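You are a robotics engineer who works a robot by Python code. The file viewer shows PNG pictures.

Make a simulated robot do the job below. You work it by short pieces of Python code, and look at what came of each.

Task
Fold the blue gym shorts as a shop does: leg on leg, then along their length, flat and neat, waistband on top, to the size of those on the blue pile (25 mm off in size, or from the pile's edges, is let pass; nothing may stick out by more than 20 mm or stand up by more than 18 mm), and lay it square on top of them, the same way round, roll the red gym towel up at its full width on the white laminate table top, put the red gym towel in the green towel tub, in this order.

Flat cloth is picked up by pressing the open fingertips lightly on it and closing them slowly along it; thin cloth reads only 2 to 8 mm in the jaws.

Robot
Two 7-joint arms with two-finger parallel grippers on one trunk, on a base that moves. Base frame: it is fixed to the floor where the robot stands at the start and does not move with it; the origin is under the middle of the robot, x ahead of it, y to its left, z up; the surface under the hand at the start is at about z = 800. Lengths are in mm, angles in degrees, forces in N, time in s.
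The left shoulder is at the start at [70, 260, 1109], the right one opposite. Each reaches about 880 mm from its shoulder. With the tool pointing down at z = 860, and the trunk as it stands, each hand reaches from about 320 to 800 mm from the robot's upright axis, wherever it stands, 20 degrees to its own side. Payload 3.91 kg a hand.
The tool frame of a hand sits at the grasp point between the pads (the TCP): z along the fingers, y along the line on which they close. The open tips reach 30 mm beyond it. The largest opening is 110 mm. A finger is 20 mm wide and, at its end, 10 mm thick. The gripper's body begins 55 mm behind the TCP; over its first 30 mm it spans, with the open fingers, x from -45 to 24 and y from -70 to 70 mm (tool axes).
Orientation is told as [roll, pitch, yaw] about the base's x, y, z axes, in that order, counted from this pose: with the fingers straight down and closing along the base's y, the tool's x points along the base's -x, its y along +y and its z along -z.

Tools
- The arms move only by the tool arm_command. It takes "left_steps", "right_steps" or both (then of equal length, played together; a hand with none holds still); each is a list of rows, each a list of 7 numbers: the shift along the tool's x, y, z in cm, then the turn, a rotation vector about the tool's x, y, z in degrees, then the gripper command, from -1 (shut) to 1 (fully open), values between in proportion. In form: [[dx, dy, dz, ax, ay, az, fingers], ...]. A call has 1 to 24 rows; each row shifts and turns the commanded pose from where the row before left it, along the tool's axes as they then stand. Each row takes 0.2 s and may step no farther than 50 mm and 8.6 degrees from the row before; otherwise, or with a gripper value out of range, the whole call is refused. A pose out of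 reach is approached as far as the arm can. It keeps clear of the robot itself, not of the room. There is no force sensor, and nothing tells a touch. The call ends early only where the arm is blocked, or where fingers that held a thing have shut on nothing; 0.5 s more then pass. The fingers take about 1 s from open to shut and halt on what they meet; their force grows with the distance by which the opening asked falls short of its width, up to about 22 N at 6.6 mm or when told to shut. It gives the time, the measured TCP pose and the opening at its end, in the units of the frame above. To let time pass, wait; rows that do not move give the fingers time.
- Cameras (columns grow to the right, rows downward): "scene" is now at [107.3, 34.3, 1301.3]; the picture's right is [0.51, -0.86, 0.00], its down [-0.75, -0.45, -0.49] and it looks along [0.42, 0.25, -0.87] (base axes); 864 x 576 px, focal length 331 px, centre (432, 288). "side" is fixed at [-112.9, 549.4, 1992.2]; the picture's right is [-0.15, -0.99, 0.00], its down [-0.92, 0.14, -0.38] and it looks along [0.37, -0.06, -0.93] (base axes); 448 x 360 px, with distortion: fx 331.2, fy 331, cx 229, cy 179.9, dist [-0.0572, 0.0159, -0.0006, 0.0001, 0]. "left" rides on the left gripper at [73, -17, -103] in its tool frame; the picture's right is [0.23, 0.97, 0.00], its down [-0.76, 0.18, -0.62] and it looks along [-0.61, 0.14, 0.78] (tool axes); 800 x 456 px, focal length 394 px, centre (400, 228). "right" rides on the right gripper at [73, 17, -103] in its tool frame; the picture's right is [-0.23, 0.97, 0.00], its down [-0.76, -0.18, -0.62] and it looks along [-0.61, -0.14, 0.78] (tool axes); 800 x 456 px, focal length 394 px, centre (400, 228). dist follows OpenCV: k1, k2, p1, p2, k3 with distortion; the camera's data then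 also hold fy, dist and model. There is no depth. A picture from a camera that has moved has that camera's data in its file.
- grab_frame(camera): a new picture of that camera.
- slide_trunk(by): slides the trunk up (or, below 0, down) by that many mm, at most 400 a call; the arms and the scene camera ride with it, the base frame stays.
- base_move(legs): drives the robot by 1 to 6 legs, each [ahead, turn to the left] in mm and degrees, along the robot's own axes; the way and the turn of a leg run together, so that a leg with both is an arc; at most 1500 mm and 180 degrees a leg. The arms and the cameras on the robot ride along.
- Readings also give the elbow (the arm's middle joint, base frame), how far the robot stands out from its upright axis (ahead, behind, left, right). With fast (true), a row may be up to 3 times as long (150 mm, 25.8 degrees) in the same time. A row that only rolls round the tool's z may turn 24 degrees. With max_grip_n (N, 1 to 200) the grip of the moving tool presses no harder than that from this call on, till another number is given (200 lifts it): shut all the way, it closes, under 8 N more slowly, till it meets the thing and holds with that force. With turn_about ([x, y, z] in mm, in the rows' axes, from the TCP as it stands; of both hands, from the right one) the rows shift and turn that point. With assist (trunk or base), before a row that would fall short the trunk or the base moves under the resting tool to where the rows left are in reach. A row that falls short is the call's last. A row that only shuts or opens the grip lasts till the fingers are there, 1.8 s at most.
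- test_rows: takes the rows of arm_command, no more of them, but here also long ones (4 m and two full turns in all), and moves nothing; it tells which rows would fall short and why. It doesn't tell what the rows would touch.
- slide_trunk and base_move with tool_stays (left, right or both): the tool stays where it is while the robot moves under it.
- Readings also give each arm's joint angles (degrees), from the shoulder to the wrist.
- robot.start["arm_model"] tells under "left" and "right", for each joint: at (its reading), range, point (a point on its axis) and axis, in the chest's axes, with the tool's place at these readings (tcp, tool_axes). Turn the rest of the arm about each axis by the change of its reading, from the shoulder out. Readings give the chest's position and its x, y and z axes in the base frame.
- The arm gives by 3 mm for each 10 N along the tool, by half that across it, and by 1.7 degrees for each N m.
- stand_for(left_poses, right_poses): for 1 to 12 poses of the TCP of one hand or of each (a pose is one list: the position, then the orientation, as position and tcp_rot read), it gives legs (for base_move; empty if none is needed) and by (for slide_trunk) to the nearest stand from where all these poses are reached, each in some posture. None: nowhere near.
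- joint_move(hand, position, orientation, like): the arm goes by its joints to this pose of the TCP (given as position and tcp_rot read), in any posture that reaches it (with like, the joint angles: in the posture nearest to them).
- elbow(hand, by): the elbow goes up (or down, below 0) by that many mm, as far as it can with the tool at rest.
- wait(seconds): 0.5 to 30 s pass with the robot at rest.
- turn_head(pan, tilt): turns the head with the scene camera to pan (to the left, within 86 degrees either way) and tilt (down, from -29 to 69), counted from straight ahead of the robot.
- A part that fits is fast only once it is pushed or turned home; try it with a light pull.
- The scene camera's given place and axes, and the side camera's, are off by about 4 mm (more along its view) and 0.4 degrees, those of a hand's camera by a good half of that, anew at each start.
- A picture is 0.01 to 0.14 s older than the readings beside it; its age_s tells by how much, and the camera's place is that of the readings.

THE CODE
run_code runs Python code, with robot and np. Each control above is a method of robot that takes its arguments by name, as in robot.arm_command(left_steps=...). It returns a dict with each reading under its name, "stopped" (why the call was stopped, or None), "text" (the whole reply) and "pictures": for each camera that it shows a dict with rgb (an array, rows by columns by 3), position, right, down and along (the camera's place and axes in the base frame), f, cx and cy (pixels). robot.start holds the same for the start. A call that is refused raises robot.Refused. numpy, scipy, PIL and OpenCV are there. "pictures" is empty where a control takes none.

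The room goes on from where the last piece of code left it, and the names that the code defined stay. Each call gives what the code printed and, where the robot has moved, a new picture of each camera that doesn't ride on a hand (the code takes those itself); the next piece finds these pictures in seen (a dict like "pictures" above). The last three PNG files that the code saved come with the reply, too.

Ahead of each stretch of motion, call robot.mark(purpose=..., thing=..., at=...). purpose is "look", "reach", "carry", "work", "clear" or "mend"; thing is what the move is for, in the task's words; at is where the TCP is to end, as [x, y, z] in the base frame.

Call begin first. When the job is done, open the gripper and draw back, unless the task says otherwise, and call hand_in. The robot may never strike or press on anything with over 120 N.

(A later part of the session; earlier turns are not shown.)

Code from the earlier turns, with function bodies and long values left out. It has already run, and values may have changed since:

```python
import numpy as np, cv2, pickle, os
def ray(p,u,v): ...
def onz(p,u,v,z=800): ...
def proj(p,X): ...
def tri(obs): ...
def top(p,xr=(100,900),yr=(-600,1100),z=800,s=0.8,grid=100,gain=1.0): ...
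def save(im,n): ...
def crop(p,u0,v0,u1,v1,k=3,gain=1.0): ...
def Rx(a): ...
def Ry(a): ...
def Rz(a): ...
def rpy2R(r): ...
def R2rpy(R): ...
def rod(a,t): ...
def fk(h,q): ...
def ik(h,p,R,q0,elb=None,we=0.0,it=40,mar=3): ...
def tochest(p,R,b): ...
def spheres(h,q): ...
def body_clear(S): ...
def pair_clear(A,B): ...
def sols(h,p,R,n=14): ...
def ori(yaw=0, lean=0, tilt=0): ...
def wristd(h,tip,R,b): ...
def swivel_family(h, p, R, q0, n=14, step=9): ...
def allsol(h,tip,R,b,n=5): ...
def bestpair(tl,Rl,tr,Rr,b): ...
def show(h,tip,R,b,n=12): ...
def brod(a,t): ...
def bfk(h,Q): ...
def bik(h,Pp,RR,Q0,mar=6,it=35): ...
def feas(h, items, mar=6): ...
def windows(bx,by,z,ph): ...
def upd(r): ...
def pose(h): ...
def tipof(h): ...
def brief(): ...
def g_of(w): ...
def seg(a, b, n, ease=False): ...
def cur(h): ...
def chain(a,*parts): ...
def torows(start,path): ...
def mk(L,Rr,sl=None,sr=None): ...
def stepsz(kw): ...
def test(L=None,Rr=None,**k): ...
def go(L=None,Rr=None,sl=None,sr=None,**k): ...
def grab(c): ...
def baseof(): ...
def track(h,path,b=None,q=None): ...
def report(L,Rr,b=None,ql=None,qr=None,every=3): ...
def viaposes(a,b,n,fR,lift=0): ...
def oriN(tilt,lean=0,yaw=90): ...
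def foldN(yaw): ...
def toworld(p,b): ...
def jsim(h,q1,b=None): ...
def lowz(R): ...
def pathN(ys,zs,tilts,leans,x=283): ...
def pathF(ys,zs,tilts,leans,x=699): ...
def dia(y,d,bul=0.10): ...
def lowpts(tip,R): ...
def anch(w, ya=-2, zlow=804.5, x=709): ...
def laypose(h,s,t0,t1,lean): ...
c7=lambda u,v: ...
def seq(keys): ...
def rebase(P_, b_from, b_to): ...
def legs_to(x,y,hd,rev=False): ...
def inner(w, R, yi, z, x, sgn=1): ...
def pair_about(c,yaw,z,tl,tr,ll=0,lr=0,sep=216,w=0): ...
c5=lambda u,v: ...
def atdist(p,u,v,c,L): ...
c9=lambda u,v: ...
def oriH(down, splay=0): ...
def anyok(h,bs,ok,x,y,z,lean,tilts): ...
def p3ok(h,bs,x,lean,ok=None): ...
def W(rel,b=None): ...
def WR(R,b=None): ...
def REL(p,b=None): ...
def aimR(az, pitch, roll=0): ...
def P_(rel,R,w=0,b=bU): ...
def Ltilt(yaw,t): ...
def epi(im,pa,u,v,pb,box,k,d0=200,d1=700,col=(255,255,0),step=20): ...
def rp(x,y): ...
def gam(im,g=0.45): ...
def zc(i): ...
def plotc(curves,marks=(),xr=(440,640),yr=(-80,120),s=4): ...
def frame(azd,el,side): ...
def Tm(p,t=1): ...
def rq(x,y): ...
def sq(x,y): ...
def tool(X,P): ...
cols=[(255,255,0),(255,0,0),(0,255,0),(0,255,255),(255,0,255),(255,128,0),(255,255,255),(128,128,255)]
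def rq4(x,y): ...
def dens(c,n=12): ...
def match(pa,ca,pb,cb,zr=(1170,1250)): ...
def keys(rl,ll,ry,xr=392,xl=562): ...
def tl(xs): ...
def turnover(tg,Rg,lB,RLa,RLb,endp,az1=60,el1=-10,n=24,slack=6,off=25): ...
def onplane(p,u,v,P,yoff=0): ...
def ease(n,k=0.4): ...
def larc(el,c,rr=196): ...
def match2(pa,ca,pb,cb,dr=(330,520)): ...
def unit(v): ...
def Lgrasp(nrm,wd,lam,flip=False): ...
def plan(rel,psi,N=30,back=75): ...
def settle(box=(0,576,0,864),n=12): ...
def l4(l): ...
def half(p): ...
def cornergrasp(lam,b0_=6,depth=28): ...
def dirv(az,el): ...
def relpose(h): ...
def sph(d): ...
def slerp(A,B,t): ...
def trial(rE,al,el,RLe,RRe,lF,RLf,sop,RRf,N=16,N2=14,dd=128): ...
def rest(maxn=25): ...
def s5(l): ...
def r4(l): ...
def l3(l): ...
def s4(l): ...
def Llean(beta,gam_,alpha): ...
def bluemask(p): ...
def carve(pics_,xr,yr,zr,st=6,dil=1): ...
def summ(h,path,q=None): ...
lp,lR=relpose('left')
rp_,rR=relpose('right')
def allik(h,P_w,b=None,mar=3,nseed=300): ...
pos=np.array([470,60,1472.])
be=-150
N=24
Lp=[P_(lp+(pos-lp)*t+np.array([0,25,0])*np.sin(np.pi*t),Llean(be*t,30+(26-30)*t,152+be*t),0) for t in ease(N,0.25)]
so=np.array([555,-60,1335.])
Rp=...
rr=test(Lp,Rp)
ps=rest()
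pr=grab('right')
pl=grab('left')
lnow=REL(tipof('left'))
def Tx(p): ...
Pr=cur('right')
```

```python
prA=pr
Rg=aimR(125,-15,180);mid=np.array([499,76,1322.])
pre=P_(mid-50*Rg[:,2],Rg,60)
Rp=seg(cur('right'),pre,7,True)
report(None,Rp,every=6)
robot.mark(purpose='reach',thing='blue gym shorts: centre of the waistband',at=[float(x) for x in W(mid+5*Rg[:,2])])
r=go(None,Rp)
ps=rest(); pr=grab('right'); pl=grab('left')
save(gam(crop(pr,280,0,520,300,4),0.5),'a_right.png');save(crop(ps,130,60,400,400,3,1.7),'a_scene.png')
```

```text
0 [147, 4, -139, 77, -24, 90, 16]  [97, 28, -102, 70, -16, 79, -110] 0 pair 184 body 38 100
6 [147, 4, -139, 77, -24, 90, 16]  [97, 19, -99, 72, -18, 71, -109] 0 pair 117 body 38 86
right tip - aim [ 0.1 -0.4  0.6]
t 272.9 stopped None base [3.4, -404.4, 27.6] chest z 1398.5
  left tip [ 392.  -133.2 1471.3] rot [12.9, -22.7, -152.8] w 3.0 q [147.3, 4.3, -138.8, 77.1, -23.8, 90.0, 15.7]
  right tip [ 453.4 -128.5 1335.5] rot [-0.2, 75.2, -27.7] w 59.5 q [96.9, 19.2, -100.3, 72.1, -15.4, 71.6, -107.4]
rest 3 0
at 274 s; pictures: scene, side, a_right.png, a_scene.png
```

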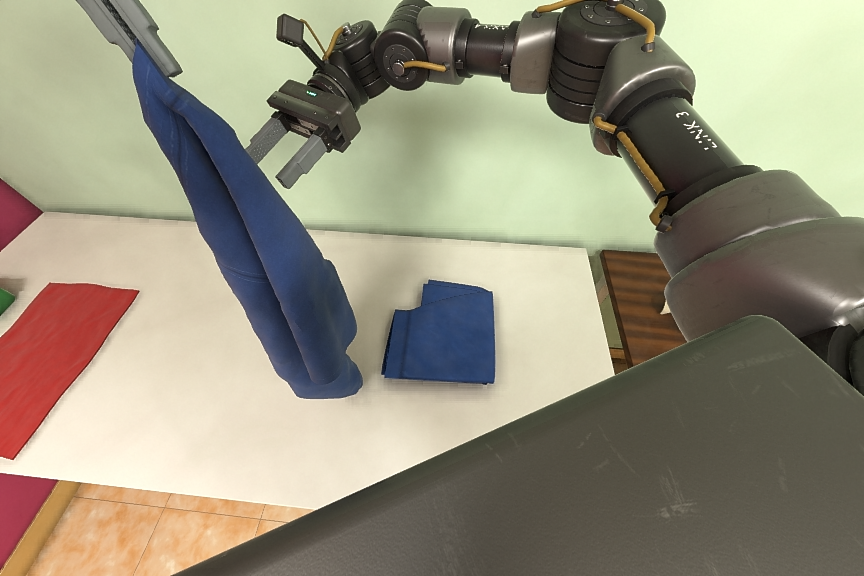

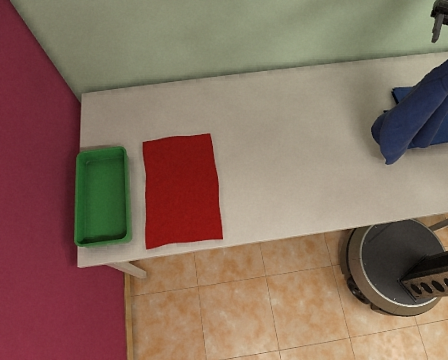

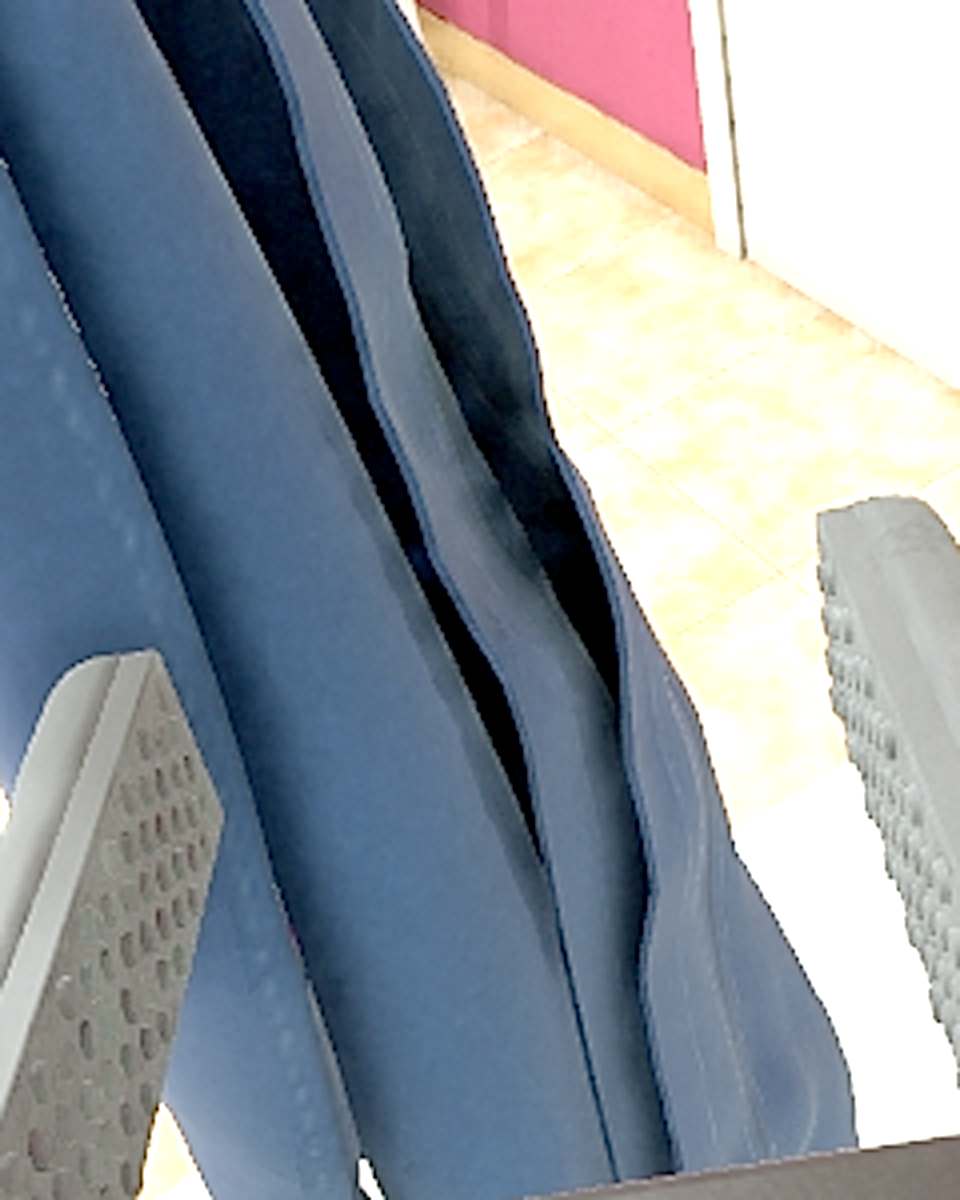

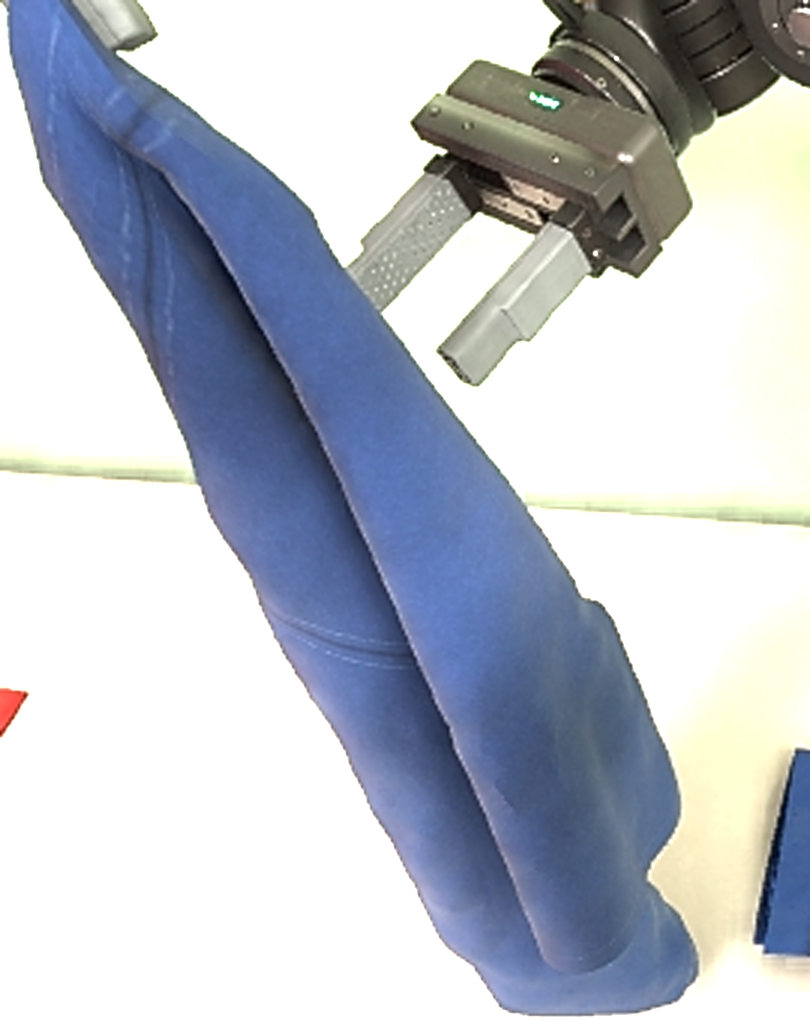

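```python
ps=rest(); pr=grab('right'); pl=grab('left'); pd=grab('side')
save(gam(crop(pr,260,0,520,300,3),0.5),'a_right.png');save(gam(crop(pl,250,0,470,220,4),0.55),'a_left.png')
print(REL(pl['position']),REL(pr['position']),Rz(-27.6)@np.array(pl['along']),Rz(-27.6)@np.array(pr['along']))
```

```text
rest 0 0
[ 586.24715526  105.83800333 1559.        ] [ 603.73088122  -45.48178826 1439.7       ] [-0.84356814 -0.3062256  -0.4412    ] [-0.46002221  0.41167343 -0.7868    ]
at 274 s; pictures: a_right.png, a_left.png
```

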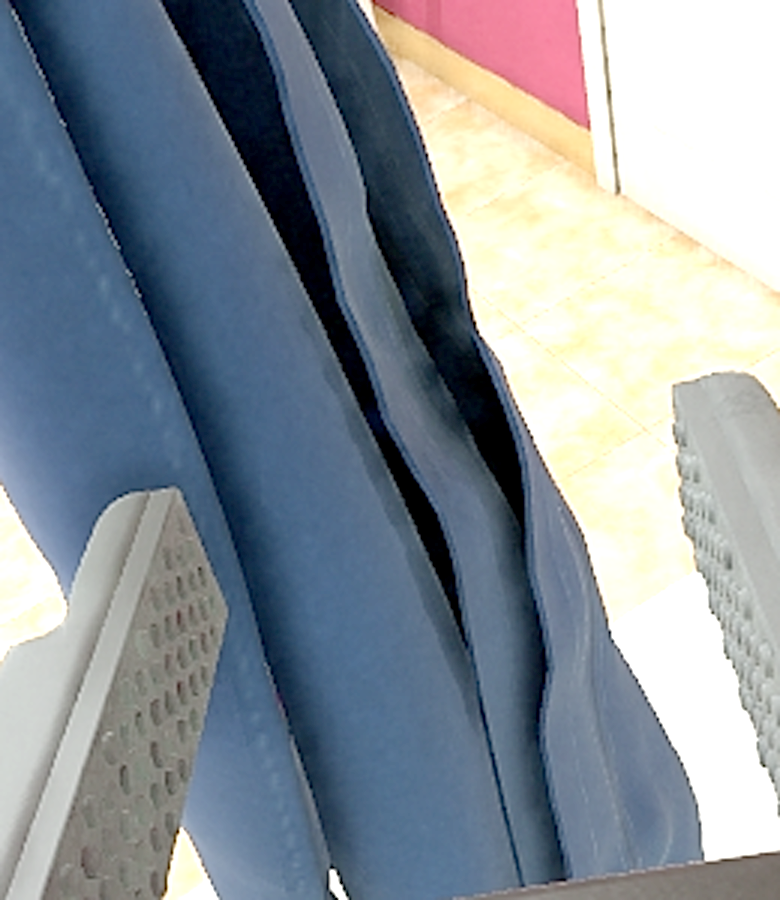

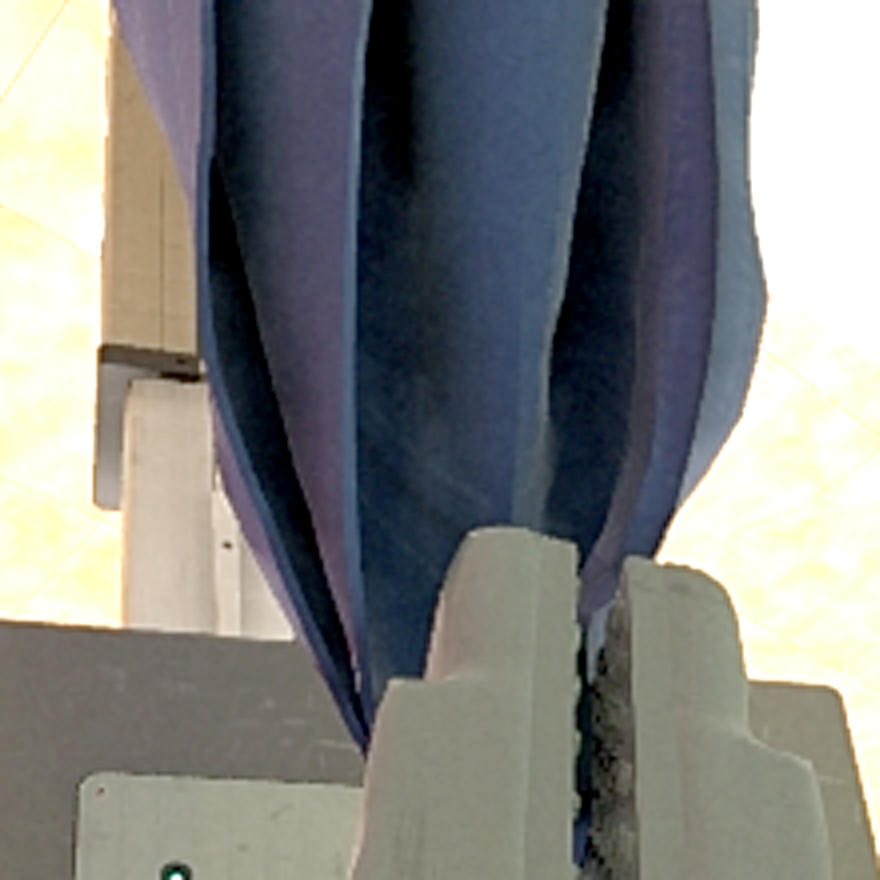

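```python
def r3(l): return [(260+x/3,y/3) for x,y in l]
def rA4(l): return [(380+x/4,y/4) for x,y in l]
On=r3([(250,0),(272,55),(290,130),(320,220),(338,295),(365,360),(382,415),(410,470),(438,515),(457,580),(470,660),(495,770),(520,880)])
In=r3([(355,0),(388,55),(420,150),(445,215),(465,285),(472,330),(500,385),(522,460),(528,550),(545,640),(541,740),(565,875)])
Fn=r3([(165,0),(230,140),(300,295),(370,440),(440,590),(480,690)])
Oa=rA4([(130,0),(155,75),(175,150),(205,215),(232,290),(245,400),(255,520),(285,680),(315,840),(345,905)])
Ia=rA4([(237,0),(245,80),(275,150),(298,220),(303,320),(322,440),(320,560),(345,700),(358,820),(360,885)])
Pr=cur('right')
for nm,a,b in(('O',On,Oa),('I',In,Ia)):
    print(nm,[(REL(X).round().astype(int).tolist(),round(D)) for X,D in match2(pr,a,prA,b,dr=(150,380))])
    print(nm,'at z1325',[(REL(onz(pr,u,v,1325)).round().astype(int).tolist()[:2]) for u,v in a[:7]])
    print(nm,'A at z1325',[(REL(onz(prA,u,v,1325)).round().astype(int).tolist()[:2]) for u,v in b[:5]])
print('F at z1320',[(REL(onz(pr,u,v,1320)).round().astype(int).tolist()[:2]) for u,v in Fn[:5]])
print(REL(Pr[0]))
```

```text
O [([356, 207, 1302], 58), ([391, 174, 1307], 45), ([434, 127, 1320], 31), ([472, 89, 1330], 13), ([496, 63, 1338], 1), ([500, 60, 1330], 0), ([503, 57, 1322], 0), ([507, 55, 1313], 0), ([508, 57, 1302], 0), ([511, 54, 1290], 0), ([512, 50, 1273], 0), ([513, 46, 1241], 0), ([521, 35, 1219], 0)]
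O at z1325 [[397, 165], [419, 144], [442, 120], [466, 95], [482, 78], [496, 65], [505, 55]]
O A at z1325 [[478, 93], [496, 68], [510, 47], [522, 31], [534, 14]]
I [([379, 224, 1295], 56), ([396, 211, 1288], 41), ([455, 141, 1309], 22), ([484, 108, 1320], 9), ([502, 86, 1325], 0), ([501, 86, 1315], 0), ([505, 85, 1305], 0), ([512, 77, 1297], 0), ([514, 71, 1280], 0), ([518, 65, 1263], 0), ([522, 52, 1250], 0), ([529, 40, 1221], 0)]
I at z1325 [[426, 168], [447, 148], [473, 118], [489, 102], [502, 85], [509, 76], [519, 66]]
I A at z1325 [[498, 92], [511, 67], [525, 48], [536, 31], [546, 9]]
F at z1320 [[362, 172], [423, 121], [469, 81], [502, 54], [528, 32]]
[ 526.58447517   36.0247983  1335.53667395]
at 274 s; pictures: none, as the robot has not moved
```

```python
Rg=aimR(124,-16,180);O_=np.array([501,59,1329.]);w=50
print(Rg[:,1].round(2))
p0_=P_(O_-22*Rg[:,2]+(w/2-4)*Rg[:,1],Rg,w)
p1_=P_(O_+5*Rg[:,2]+(w/2-4)*Rg[:,1],Rg,w)
Rp=seg(cur('right'),p0_,3)+seg(p0_,p1_,3)
r=go(None,Rp)
ps=grab('scene'); pr=grab('right')
save(gam(crop(pr,260,0,560,300,3),0.5),'a_right.png')
```

```text
[ 0.83  0.56 -0.  ]
right tip - aim [-0.4  0.2  0.1]
t 275.9 stopped None base [3.4, -404.4, 27.6] chest z 1398.5
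  left tip [ 391.9 -133.1 1471.3] rot [12.9, -22.7, -152.8] w 3.0 q [147.3, 4.3, -138.8, 77.0, -23.8, 90.0, 15.7]
  right tip [ 425.4  -99.1 1327.7] rot [0.2, 74.2, -27.7] w 49.6 q [96.4, 15.7, -99.7, 73.2, -15.2, 66.4, -106.4]
at 276 s; pictures: scene, side, a_right.png
```

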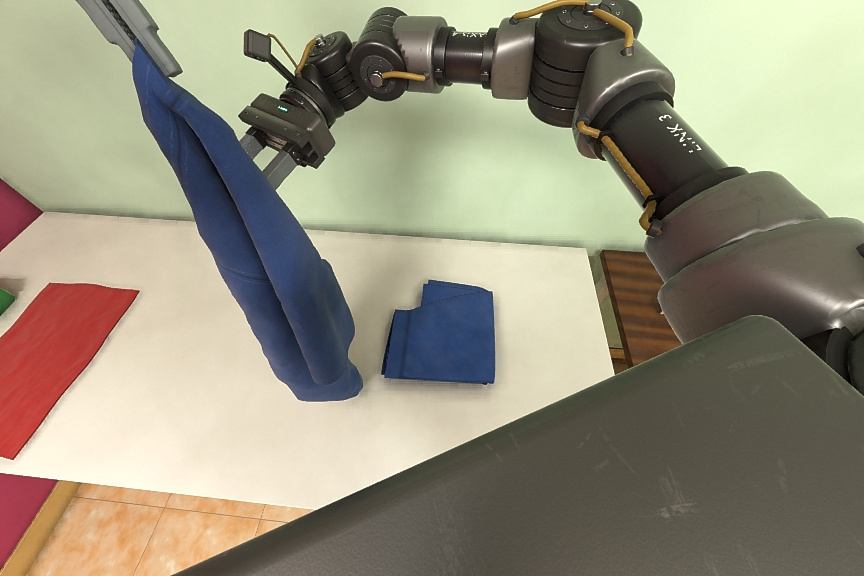

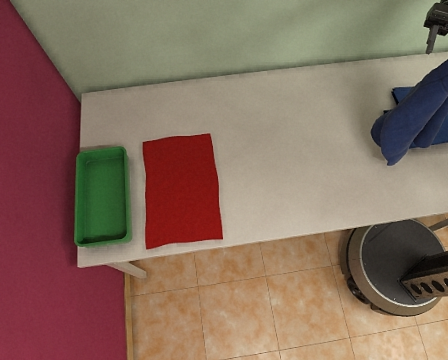

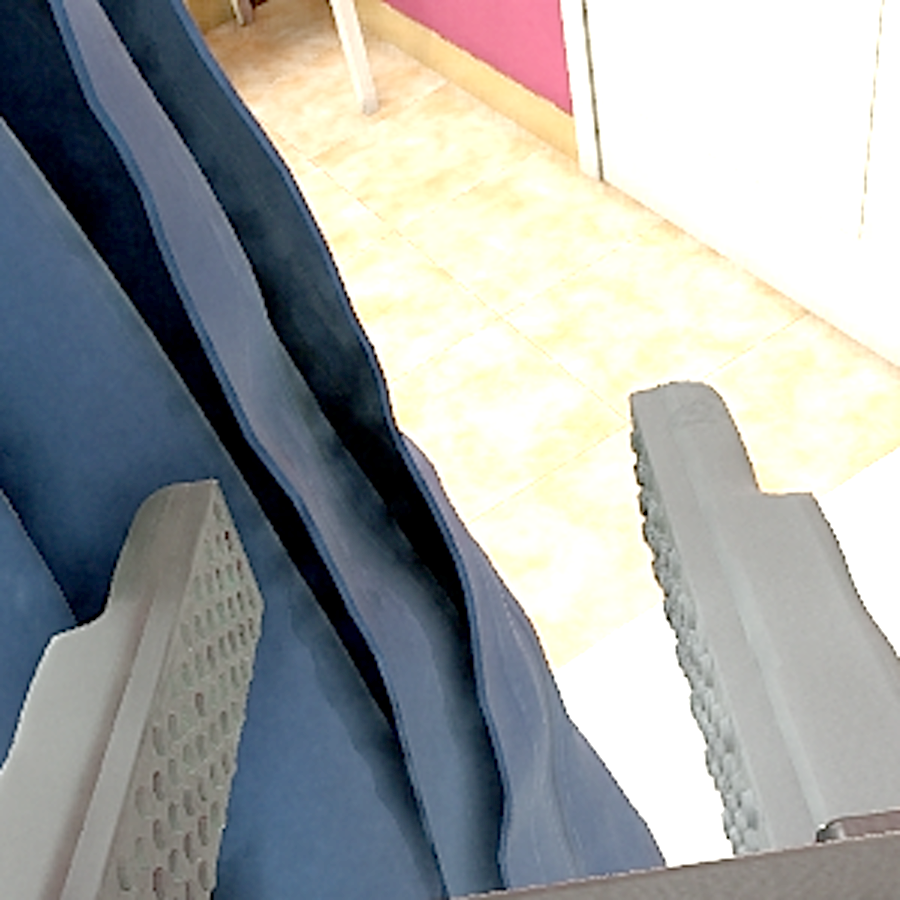

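```python
prB=grab('right')
# the previous picture's camera is needed: rebuild it from the former pose
def camat(P):
    p=dict(prB);t,Rr=P[0]-30*P[1][:,2],P[1]
    Pn=cur('right');tn=Pn[0]-30*Pn[1][:,2];M=Rr@Pn[1].T
    p['position']=t+M@(np.array(prB['position'])-tn)
    for k_ in('right','down','along'): p[k_]=M@np.array(prB[k_])
    return p
pP=camat(Pr)
Ob=r3([(57,0),(90,95),(138,180),(170,265),(210,350),(250,435),(292,495),(330,565),(378,660),(402,750),(425,830),(445,895)])
Ib=r3([(182,0),(210,60),(285,170),(325,250),(375,360),(395,430),(430,500),(462,575),(478,680),(500,770),(505,860)])
Pn=cur('right')
for nm,a,b in(('O',Ob,On),('I',Ib,In)):
    m=match2(prB,a,pP,b,dr=(100,330))
    print(nm,[(tool(X,Pn).round().astype(int).tolist(),round(X[2]),round(D)) for X,D in m])
```

```text
O [([56, -39, 56], 1366, 32), ([50, -27, 14], 1372, 6), ([40, -25, 12], 1363, 0), ([30, -25, 14], 1352, 0), ([16, -26, 20], 1338, 0), ([-4, -28, 34], 1315, 1), ([-24, -29, 51], 1291, 0), ([-45, -28, 59], 1268, 1), ([-57, -21, 42], 1262, 0), ([-72, -20, 34], 1249, 0), ([-99, -22, 38], 1222, 1), ([-129, -24, 47], 1191, 0)]
I [([51, -25, 71], 1357, 31), ([47, -18, 39], 1362, 14), ([34, -10, 25], 1354, 1), ([20, -9, 36], 1338, 1), ([2, -7, 39], 1319, 0), ([-9, -6, 36], 1309, 0), ([-24, -4, 39], 1294, 0), ([-45, -3, 47], 1271, 0), ([-72, -5, 50], 1245, 0), ([-111, -7, 66], 1203, 0), ([-150, -13, 74], 1163, 1)]
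at 279 s; pictures: none, as the robot has not moved
```

```python
for nm,a,b in [('inner kink',(395,430),(472,330)),('outer kink1',(250,435),(338,295)),('outer bump',(378,660),(438,515)),('outer bump top',(138,180),(272,55)),('inner bump',(462,575),(522,460)),('inner low',(500,770),(547,660)),('sil corner',(265,312),(365,200))]:
    X,e=tri([(prB,*r3([a])[0]),(pP,*r3([b])[0])]);print(nm,REL(X).round(),tool(X,Pn),e,np.linalg.norm(X-tipof('left')).round())
im=gam(crop(prB,260,0,560,300,3),0.5)
for (u,v),c in zip([(472,330),(338,295),(438,515),(272,55),(365,200),(522,460)],cols): epi(im,pP,*r3([(u,v)])[0],prB,(260,0,560,300),3,col=c,d0=150,d1=320,step=10)
save(im,'a_right.png')
print(proj(grab('left'),W((503,57,1325))))
```

```text
inner kink [ 478.  114. 1290.] [-22.   -8.7  61.2] [1.2, 1.2] 189.0
outer kink1 [ 482.   79. 1324.] [  2.3 -25.7  22.1] [1.0, 1.0] 149.0
outer bump [ 493.   75. 1278.] [-44.1 -18.6  25.4] [1.0, 1.0] 195.0
outer bump top [ 484.   78. 1365.] [ 41.4 -24.1   9.3] [0.3, 0.3] 109.0
inner bump [ 491.  105. 1264.] [-50.4  -3.2  54.6] [0.5, 0.5] 213.0
inner low [ 489.  100. 1198.] [-115.1   -7.3   69.4] [0.4, 0.4] 277.0
sil corner [ 478.   95. 1331.] [ 13.7 -19.8  35.2] [0.4, 0.4] 144.0
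[ 391.94173278 -125.77893067]
at 279 s; pictures: a_right.png
```

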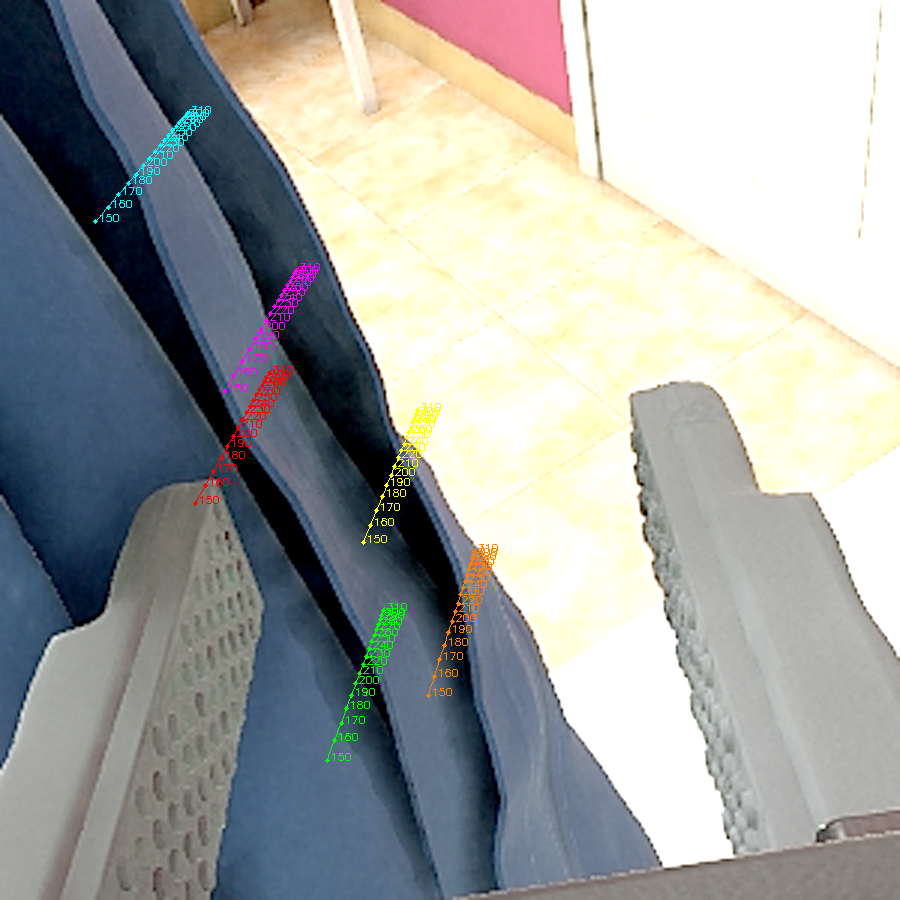

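```python
a=cur('right');p2_=(p1_[0]+p1_[1]@np.array([0,-2.5,28.]),p1_[1],w)
pa_=(p1_[0]+p1_[1]@np.array([0,-2.5,4.]),p1_[1],w)
r=go(None,[pa_]+seg(pa_,p2_,4))
ps=grab('scene'); pr=grab('right')
save(gam(crop(pr,260,0,560,300,3),0.5),'a_right.png')
```

```text
right tip - aim [ 0.4 -0.1 -0.2]
t 280.3 stopped None base [3.4, -404.4, 27.6] chest z 1398.5
  left tip [ 391.9 -133.3 1471.3] rot [12.9, -22.7, -152.8] w 3.0 q [147.3, 4.3, -138.8, 77.1, -23.8, 90.0, 15.7]
  right tip [ 401.4  -88.7 1319.7] rot [1.2, 73.8, -27.3] w 49.6 q [95.6, 15.0, -99.1, 76.9, -15.0, 61.2, -105.8]
at 281 s; pictures: scene, side, a_right.png
```

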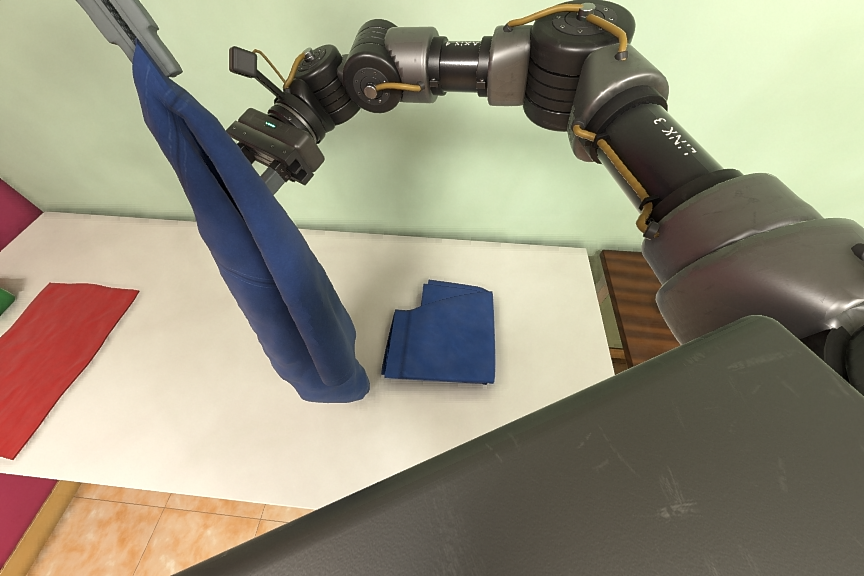

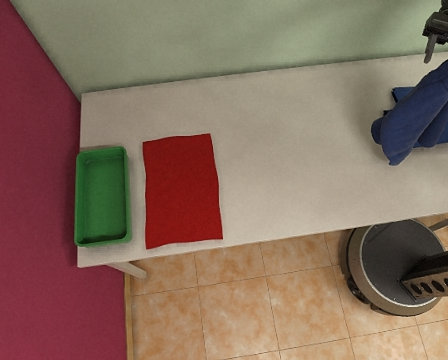

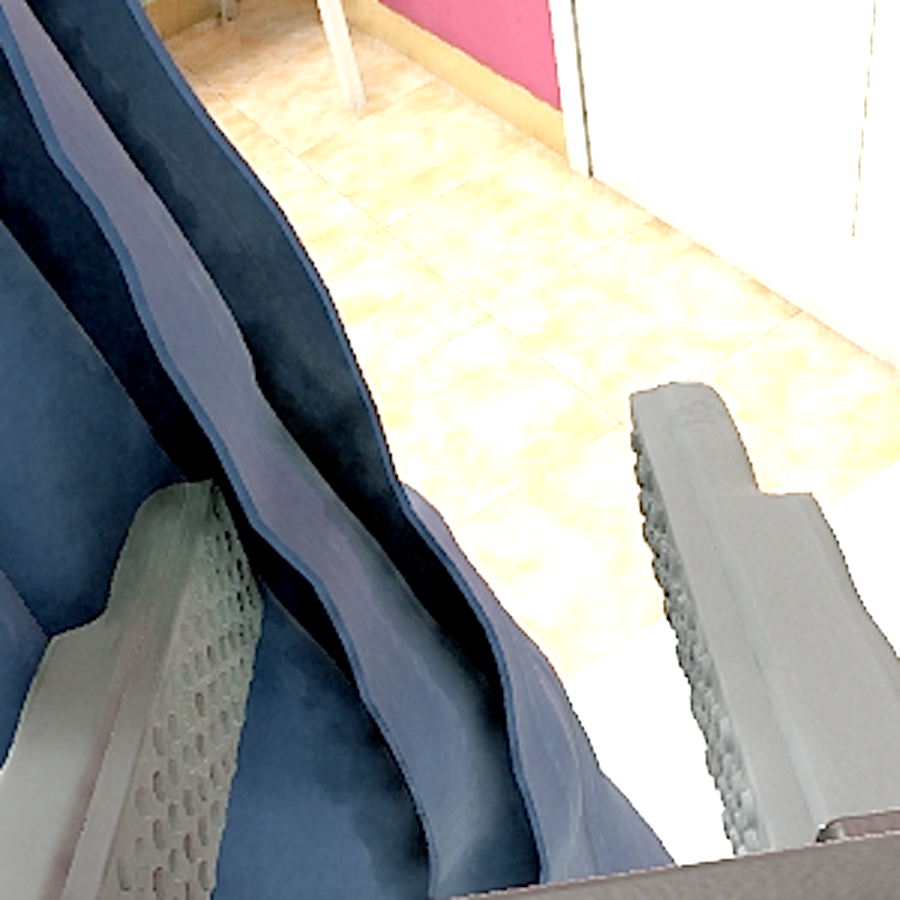

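```python
Pn=cur('right')
for nm,uv,zs in [('outer kink1',(255,525),(1338,1331,1324)),('inner kink',(408,500),(1315,1303,1290)),('outer bump',(415,810),(1300,1290,1278))]:
    print(nm,[tool(onz(pr,*r3([uv])[0],z),Pn).round().tolist() for z in zs])
print(proj(pr,Pn[0]+Pn[1]@[10,-25,0]),(proj(pr,Pn[0]+Pn[1]@[10,-25,0])-[260,0])*3)
plB=grab('left');save(gam(crop(plB,250,0,470,220,4),0.55),'a_left.png');save(crop(ps,130,60,400,400,3,1.7),'a_scene.png')
```

```text
outer kink1 [[12.0, -15.0, -24.0], [7.0, -18.0, -15.0], [3.0, -20.0, -7.0]]
inner kink [[-4.0, -2.0, 4.0], [-12.0, -4.0, 18.0], [-21.0, -7.0, 34.0]]
outer bump [[-29.0, -7.0, -29.0], [-37.0, -9.0, -20.0], [-46.0, -11.0, -10.0]]
[328.49380218 151.92093935] [205.48140653 455.76281806]
at 285 s; pictures: a_left.png, a_scene.png
```

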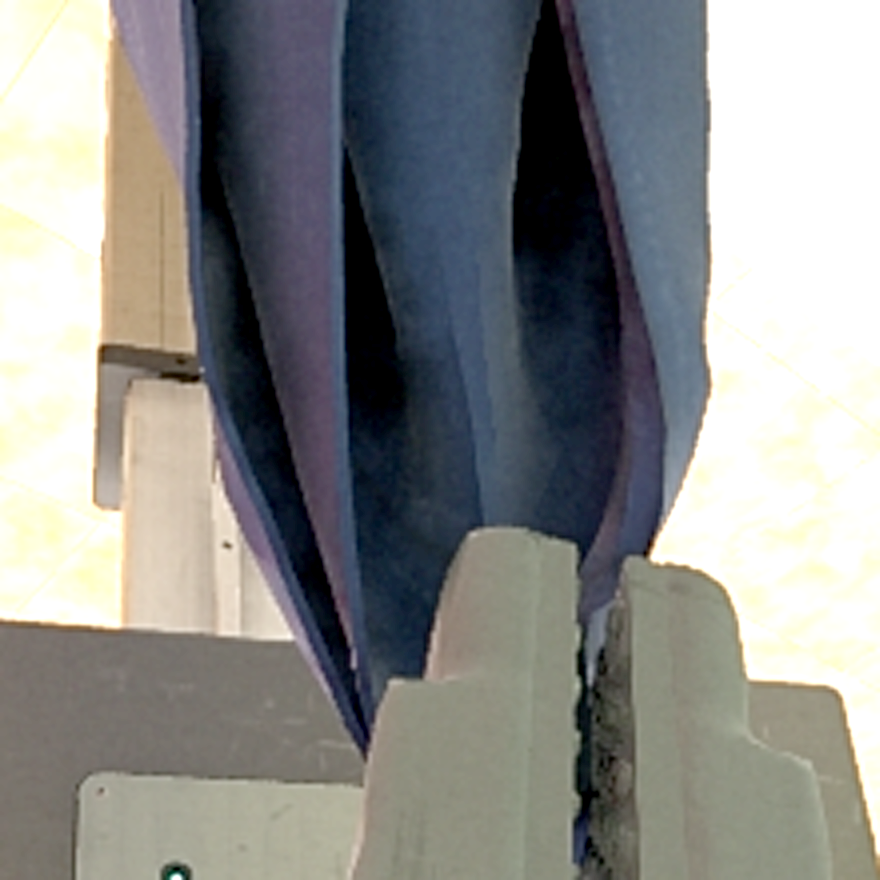

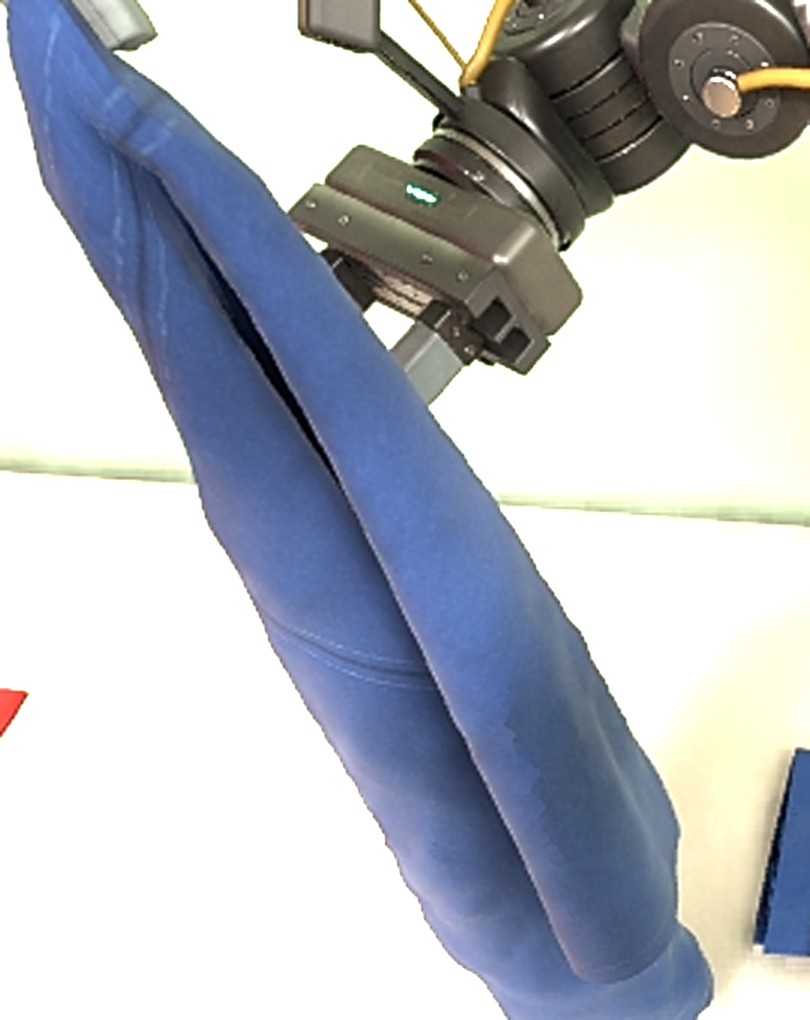

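```python
for nm,c,a,b in [('inner kink',(408,500),(395,430),(472,330)),('outer kink1',(255,525),(250,435),(338,295)),('outer k2',(320,580),(292,495),(365,360)),('outer bump',(415,810),(378,660),(438,515)),('outer bump top',(120,250),(138,180),(272,55)),('sil corner',(257,385),(265,312),(365,200))]:
    X,e=tri([(pr,*r3([c])[0]),(prB,*r3([a])[0])]);X2,e2=tri([(pr,*r3([c])[0]),(prB,*r3([a])[0]),(pP,*r3([b])[0])]);print(nm,REL(X).round(),tool(X,Pn),e,'|',REL(X2).round(),tool(X2,Pn),e2)
```

```text
inner kink [ 483.  109. 1297.] [-16.1  -6.   25.4] [0.7, 0.7] | [ 477.  115. 1288.] [-22.1  -7.1  36.1] [0.3, 1.4, 1.2]
outer kink1 [ 485.   78. 1325.] [  3.1 -21.1  -7.4] [1.1, 1.1] | [ 482.   79. 1323.] [  2.3 -22.6  -4.7] [2.1, 0.4, 2.0]
outer k2 [ 492.   77. 1317.] [ -5.5 -16.1 -10. ] [2.4, 2.4] | [ 481.   84. 1306.] [-13.2 -21.3   4.4] [4.0, 1.0, 3.2]
outer bump [ 524.   52. 1325.] [ -9.2  -3.7 -49.4] [1.3, 1.3] | [ 509.   62. 1299.] [-29.1 -10.8 -26. ] [3.7, 2.2, 3.5]
outer bump top [ 481.   81. 1362.] [ 40.4 -22.1 -13.7] [0.9, 0.9] | [ 482.   80. 1363.] [ 41.1 -22.  -15.2] [1.3, 0.6, 0.8]
sil corner [ 479.   93. 1333.] [ 15.5 -17.3   5.1] [0.2, 0.2] | [ 477.   95. 1331.] [ 14.2 -17.9   8.1] [0.1, 0.4, 0.4]
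at 285 s; pictures: none, as the robot has not moved
```

```python
p3_=(p2_[0]+p2_[1]@np.array([1,5,12.]),p2_[1],w)
p4_=(p2_[0]+p2_[1]@np.array([1,4,45.]),p2_[1],w)
r=go(None,seg(p2_,p3_,2)+seg(p3_,p4_,4),sr=p2_)
ps=grab('scene'); pr=grab('right')
save(gam(crop(pr,220,0,560,330,3),0.5),'a_right.png');save(crop(ps,130,60,400,400,3,1.7),'a_scene.png')
```

```text
right tip - aim [-0.2  0.4 -0.1]
t 286.9 stopped None base [3.4, -404.4, 27.6] chest z 1398.5
  left tip [ 391.9 -133.2 1471.3] rot [12.9, -22.7, -152.8] w 3.0 q [147.3, 4.3, -138.8, 77.1, -23.8, 90.0, 15.7]
  right tip [ 364.4  -64.  1308.3] rot [1.2, 73.8, -27.3] w 49.6 q [94.1, 11.5, -98.3, 78.8, -14.5, 55.6, -105.0]
at 287 s; pictures: scene, side, a_right.png, a_scene.png
```

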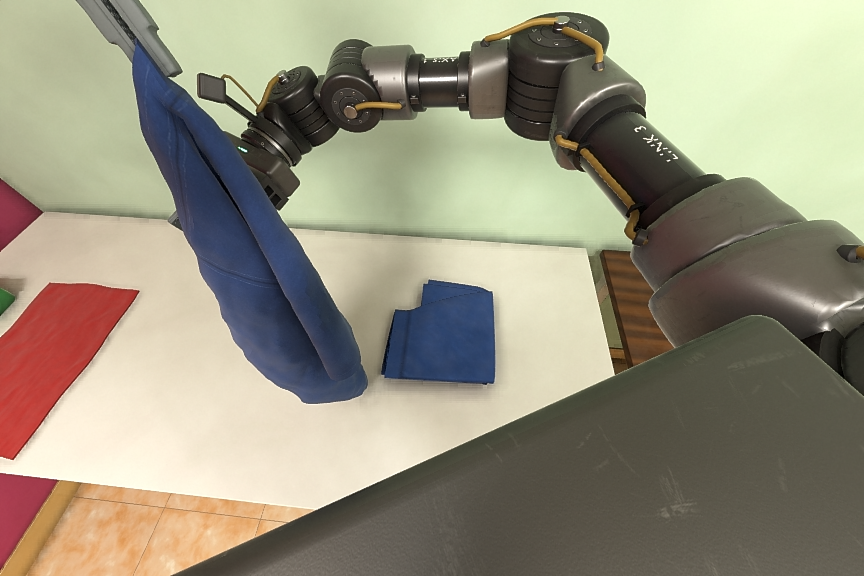

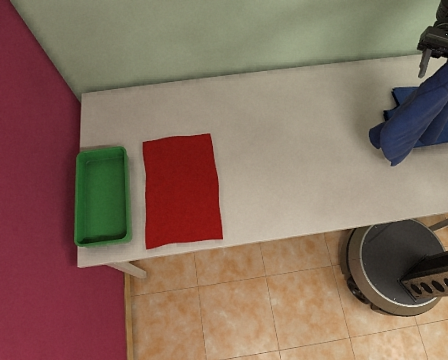

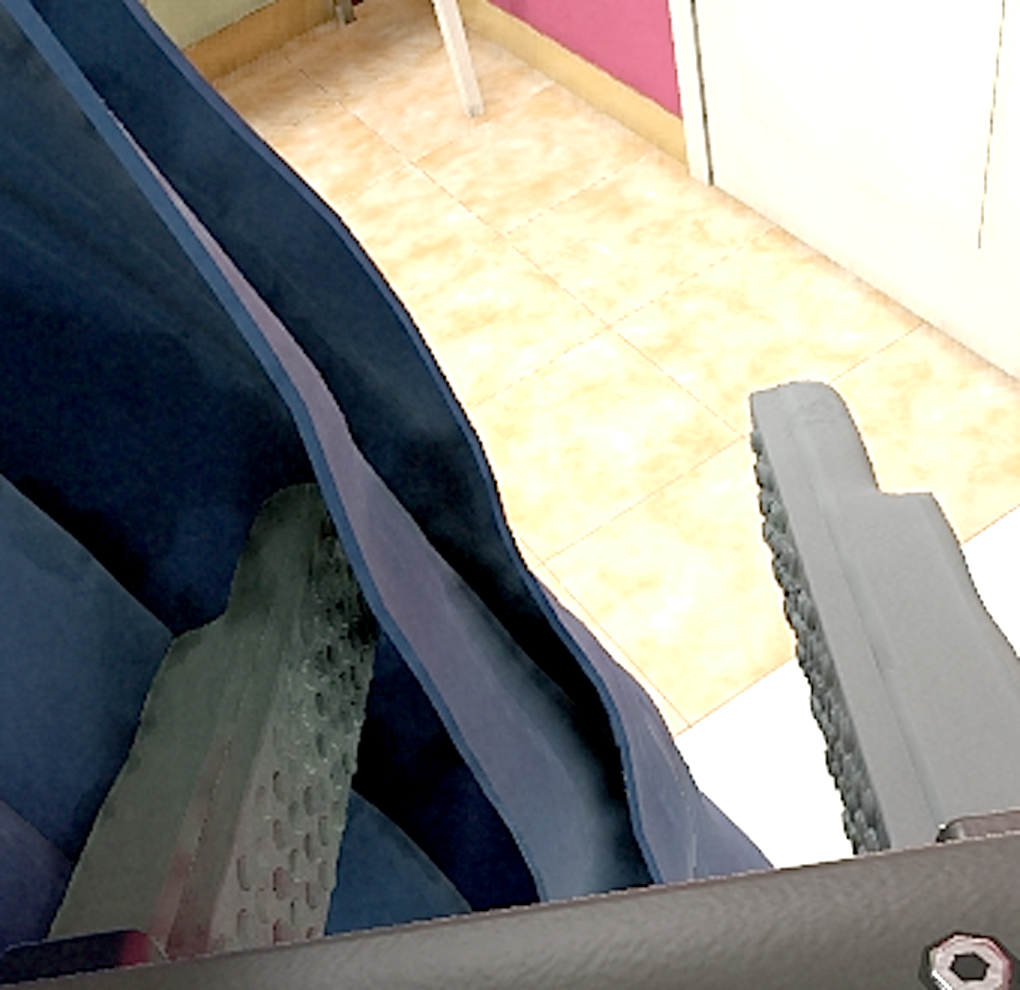

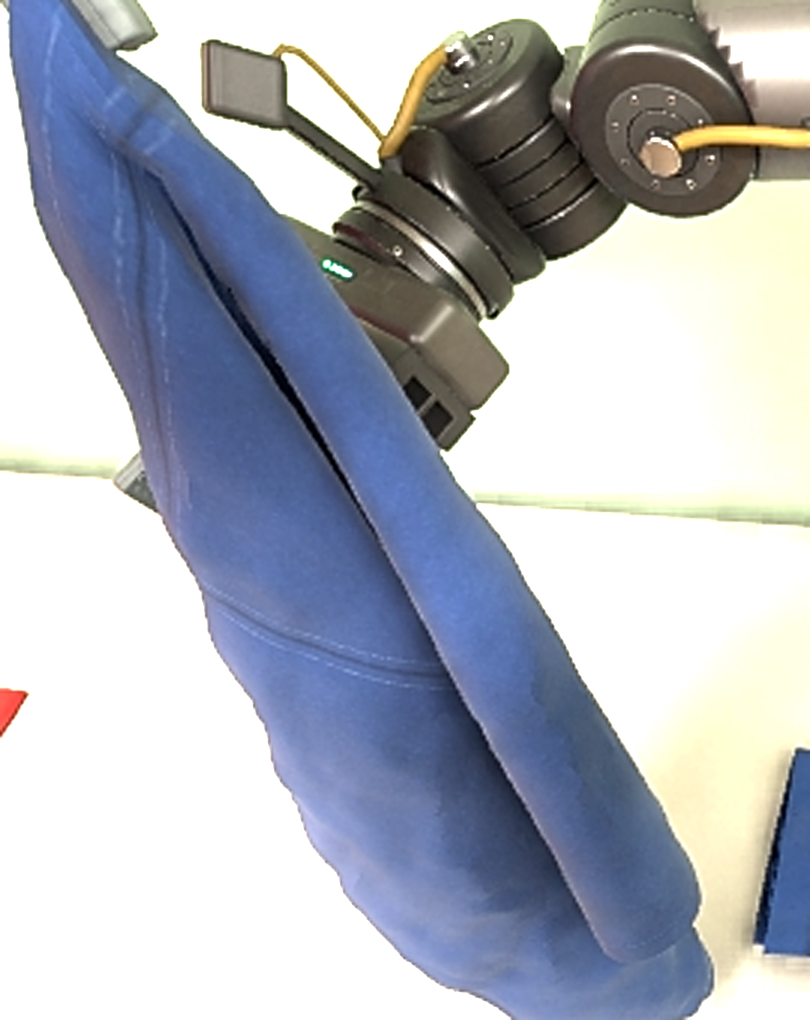

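```python
Pn=cur('right')
def r3b(l): return [(220+x/3,y/3) for x,y in l]
for nm,uv,zs in [('outer kink1',(380,610),(1332,1326,1320)),('inner kink',(530,575),(1303,1296,1290)),('outer bumptop',(295,400),(1368,1363,1358))]:
    print(nm,[tool(onz(pr,*r3b([uv])[0],z),Pn).round().tolist() for z in zs])
Ic=r3b([(130,0),(230,120),(335,225),(420,345),(480,460),(505,530),(530,575),(580,660),(620,750),(640,830)])
for x0 in (10,0,-10):
  out=[]
  for u,v in Ic:
    o,d=ray(pr,u,v);t=((Pn[0]+x0*Pn[1][:,0]-o)@Pn[1][:,0])/(d@Pn[1][:,0]);out.append(tool(o+t*d,Pn).round().astype(int).tolist()[1:])
  print(x0,out)
plC=grab('left');save(gam(crop(plC,230,0,470,220,4),0.55),'a_left.png')
Ol=[(230+x/4,y/4) for x,y in [(0,0),(1,1)]]
```

```text
outer kink1 [[13.0, -13.0, -41.0], [8.0, -15.0, -35.0], [4.0, -17.0, -28.0]]
inner kink [[-8.0, -3.0, -8.0], [-13.0, -4.0, -0.0], [-17.0, -5.0, 6.0]]
outer bumptop [[44.0, -6.0, -63.0], [41.0, -8.0, -56.0], [38.0, -11.0, -48.0]]
10 [[-244, 657], [-88, 228], [-38, 100], [-15, 29], [-5, -10], [-1, -27], [1, -36], [6, -51], [9, -64], [10, -73]]
0 [[-286, 784], [-104, 285], [-47, 137], [-20, 56], [-8, 10], [-4, -10], [-1, -20], [4, -38], [8, -53], [9, -63]]
-10 [[-327, 910], [-121, 343], [-56, 174], [-26, 82], [-12, 30], [-7, 8], [-4, -5], [2, -25], [6, -42], [8, -53]]
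at 291 s; pictures: a_left.png
```

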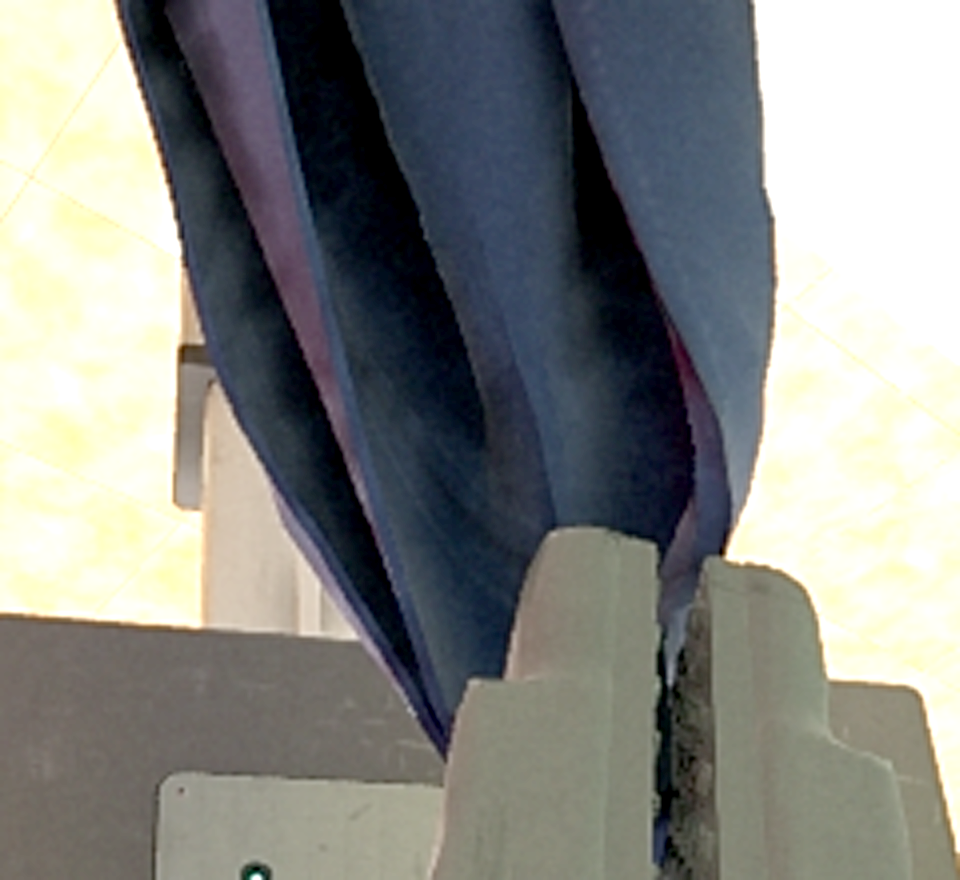

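```python
Oe=np.array([483,78.5,1324.5])
Rg2=aimR(150,-17,180)
p5_=P_(Oe+44*Rg2[:,2]+(w/2-2)*Rg2[:,1],Rg2,w)
print(tool(p5_[0],p4_))
Rp=seg(p4_,p5_,7,True)
report(None,Rp,every=6)
r=go(None,Rp,sr=p4_)
ps=grab('scene'); pr=grab('right')
save(gam(crop(pr,220,0,560,330,3),0.5),'a_right.png');save(crop(ps,130,60,400,400,3,1.7),'a_scene.png')
```

```text
[  2.7 -24.3  -2. ]
0 [147, 4, -139, 77, -24, 90, 16]  [94, 11, -98, 77, -15, 59, -106] 0 pair 48 body 39 71
6 [147, 4, -139, 77, -24, 90, 16]  [98, -2, -109, 57, -11, 90, -113] 0 pair 48 body 39 48
right tip - aim [ 0.4  0.3 -0.5]
t 293.2 stopped None base [3.4, -404.4, 27.6] chest z 1398.5
  left tip [ 391.9 -132.8 1471.2] rot [12.9, -22.7, -152.8] w 3.0 q [147.3, 4.3, -138.8, 77.0, -23.8, 90.0, 15.7]
  right tip [ 354.4  -86.  1311.2] rot [-0.9, 72.9, -3.6] w 49.6 q [98.1, -2.1, -108.9, 57.1, -11.1, 90.2, -112.8]
at 294 s; pictures: scene, side, a_right.png, a_scene.png
```

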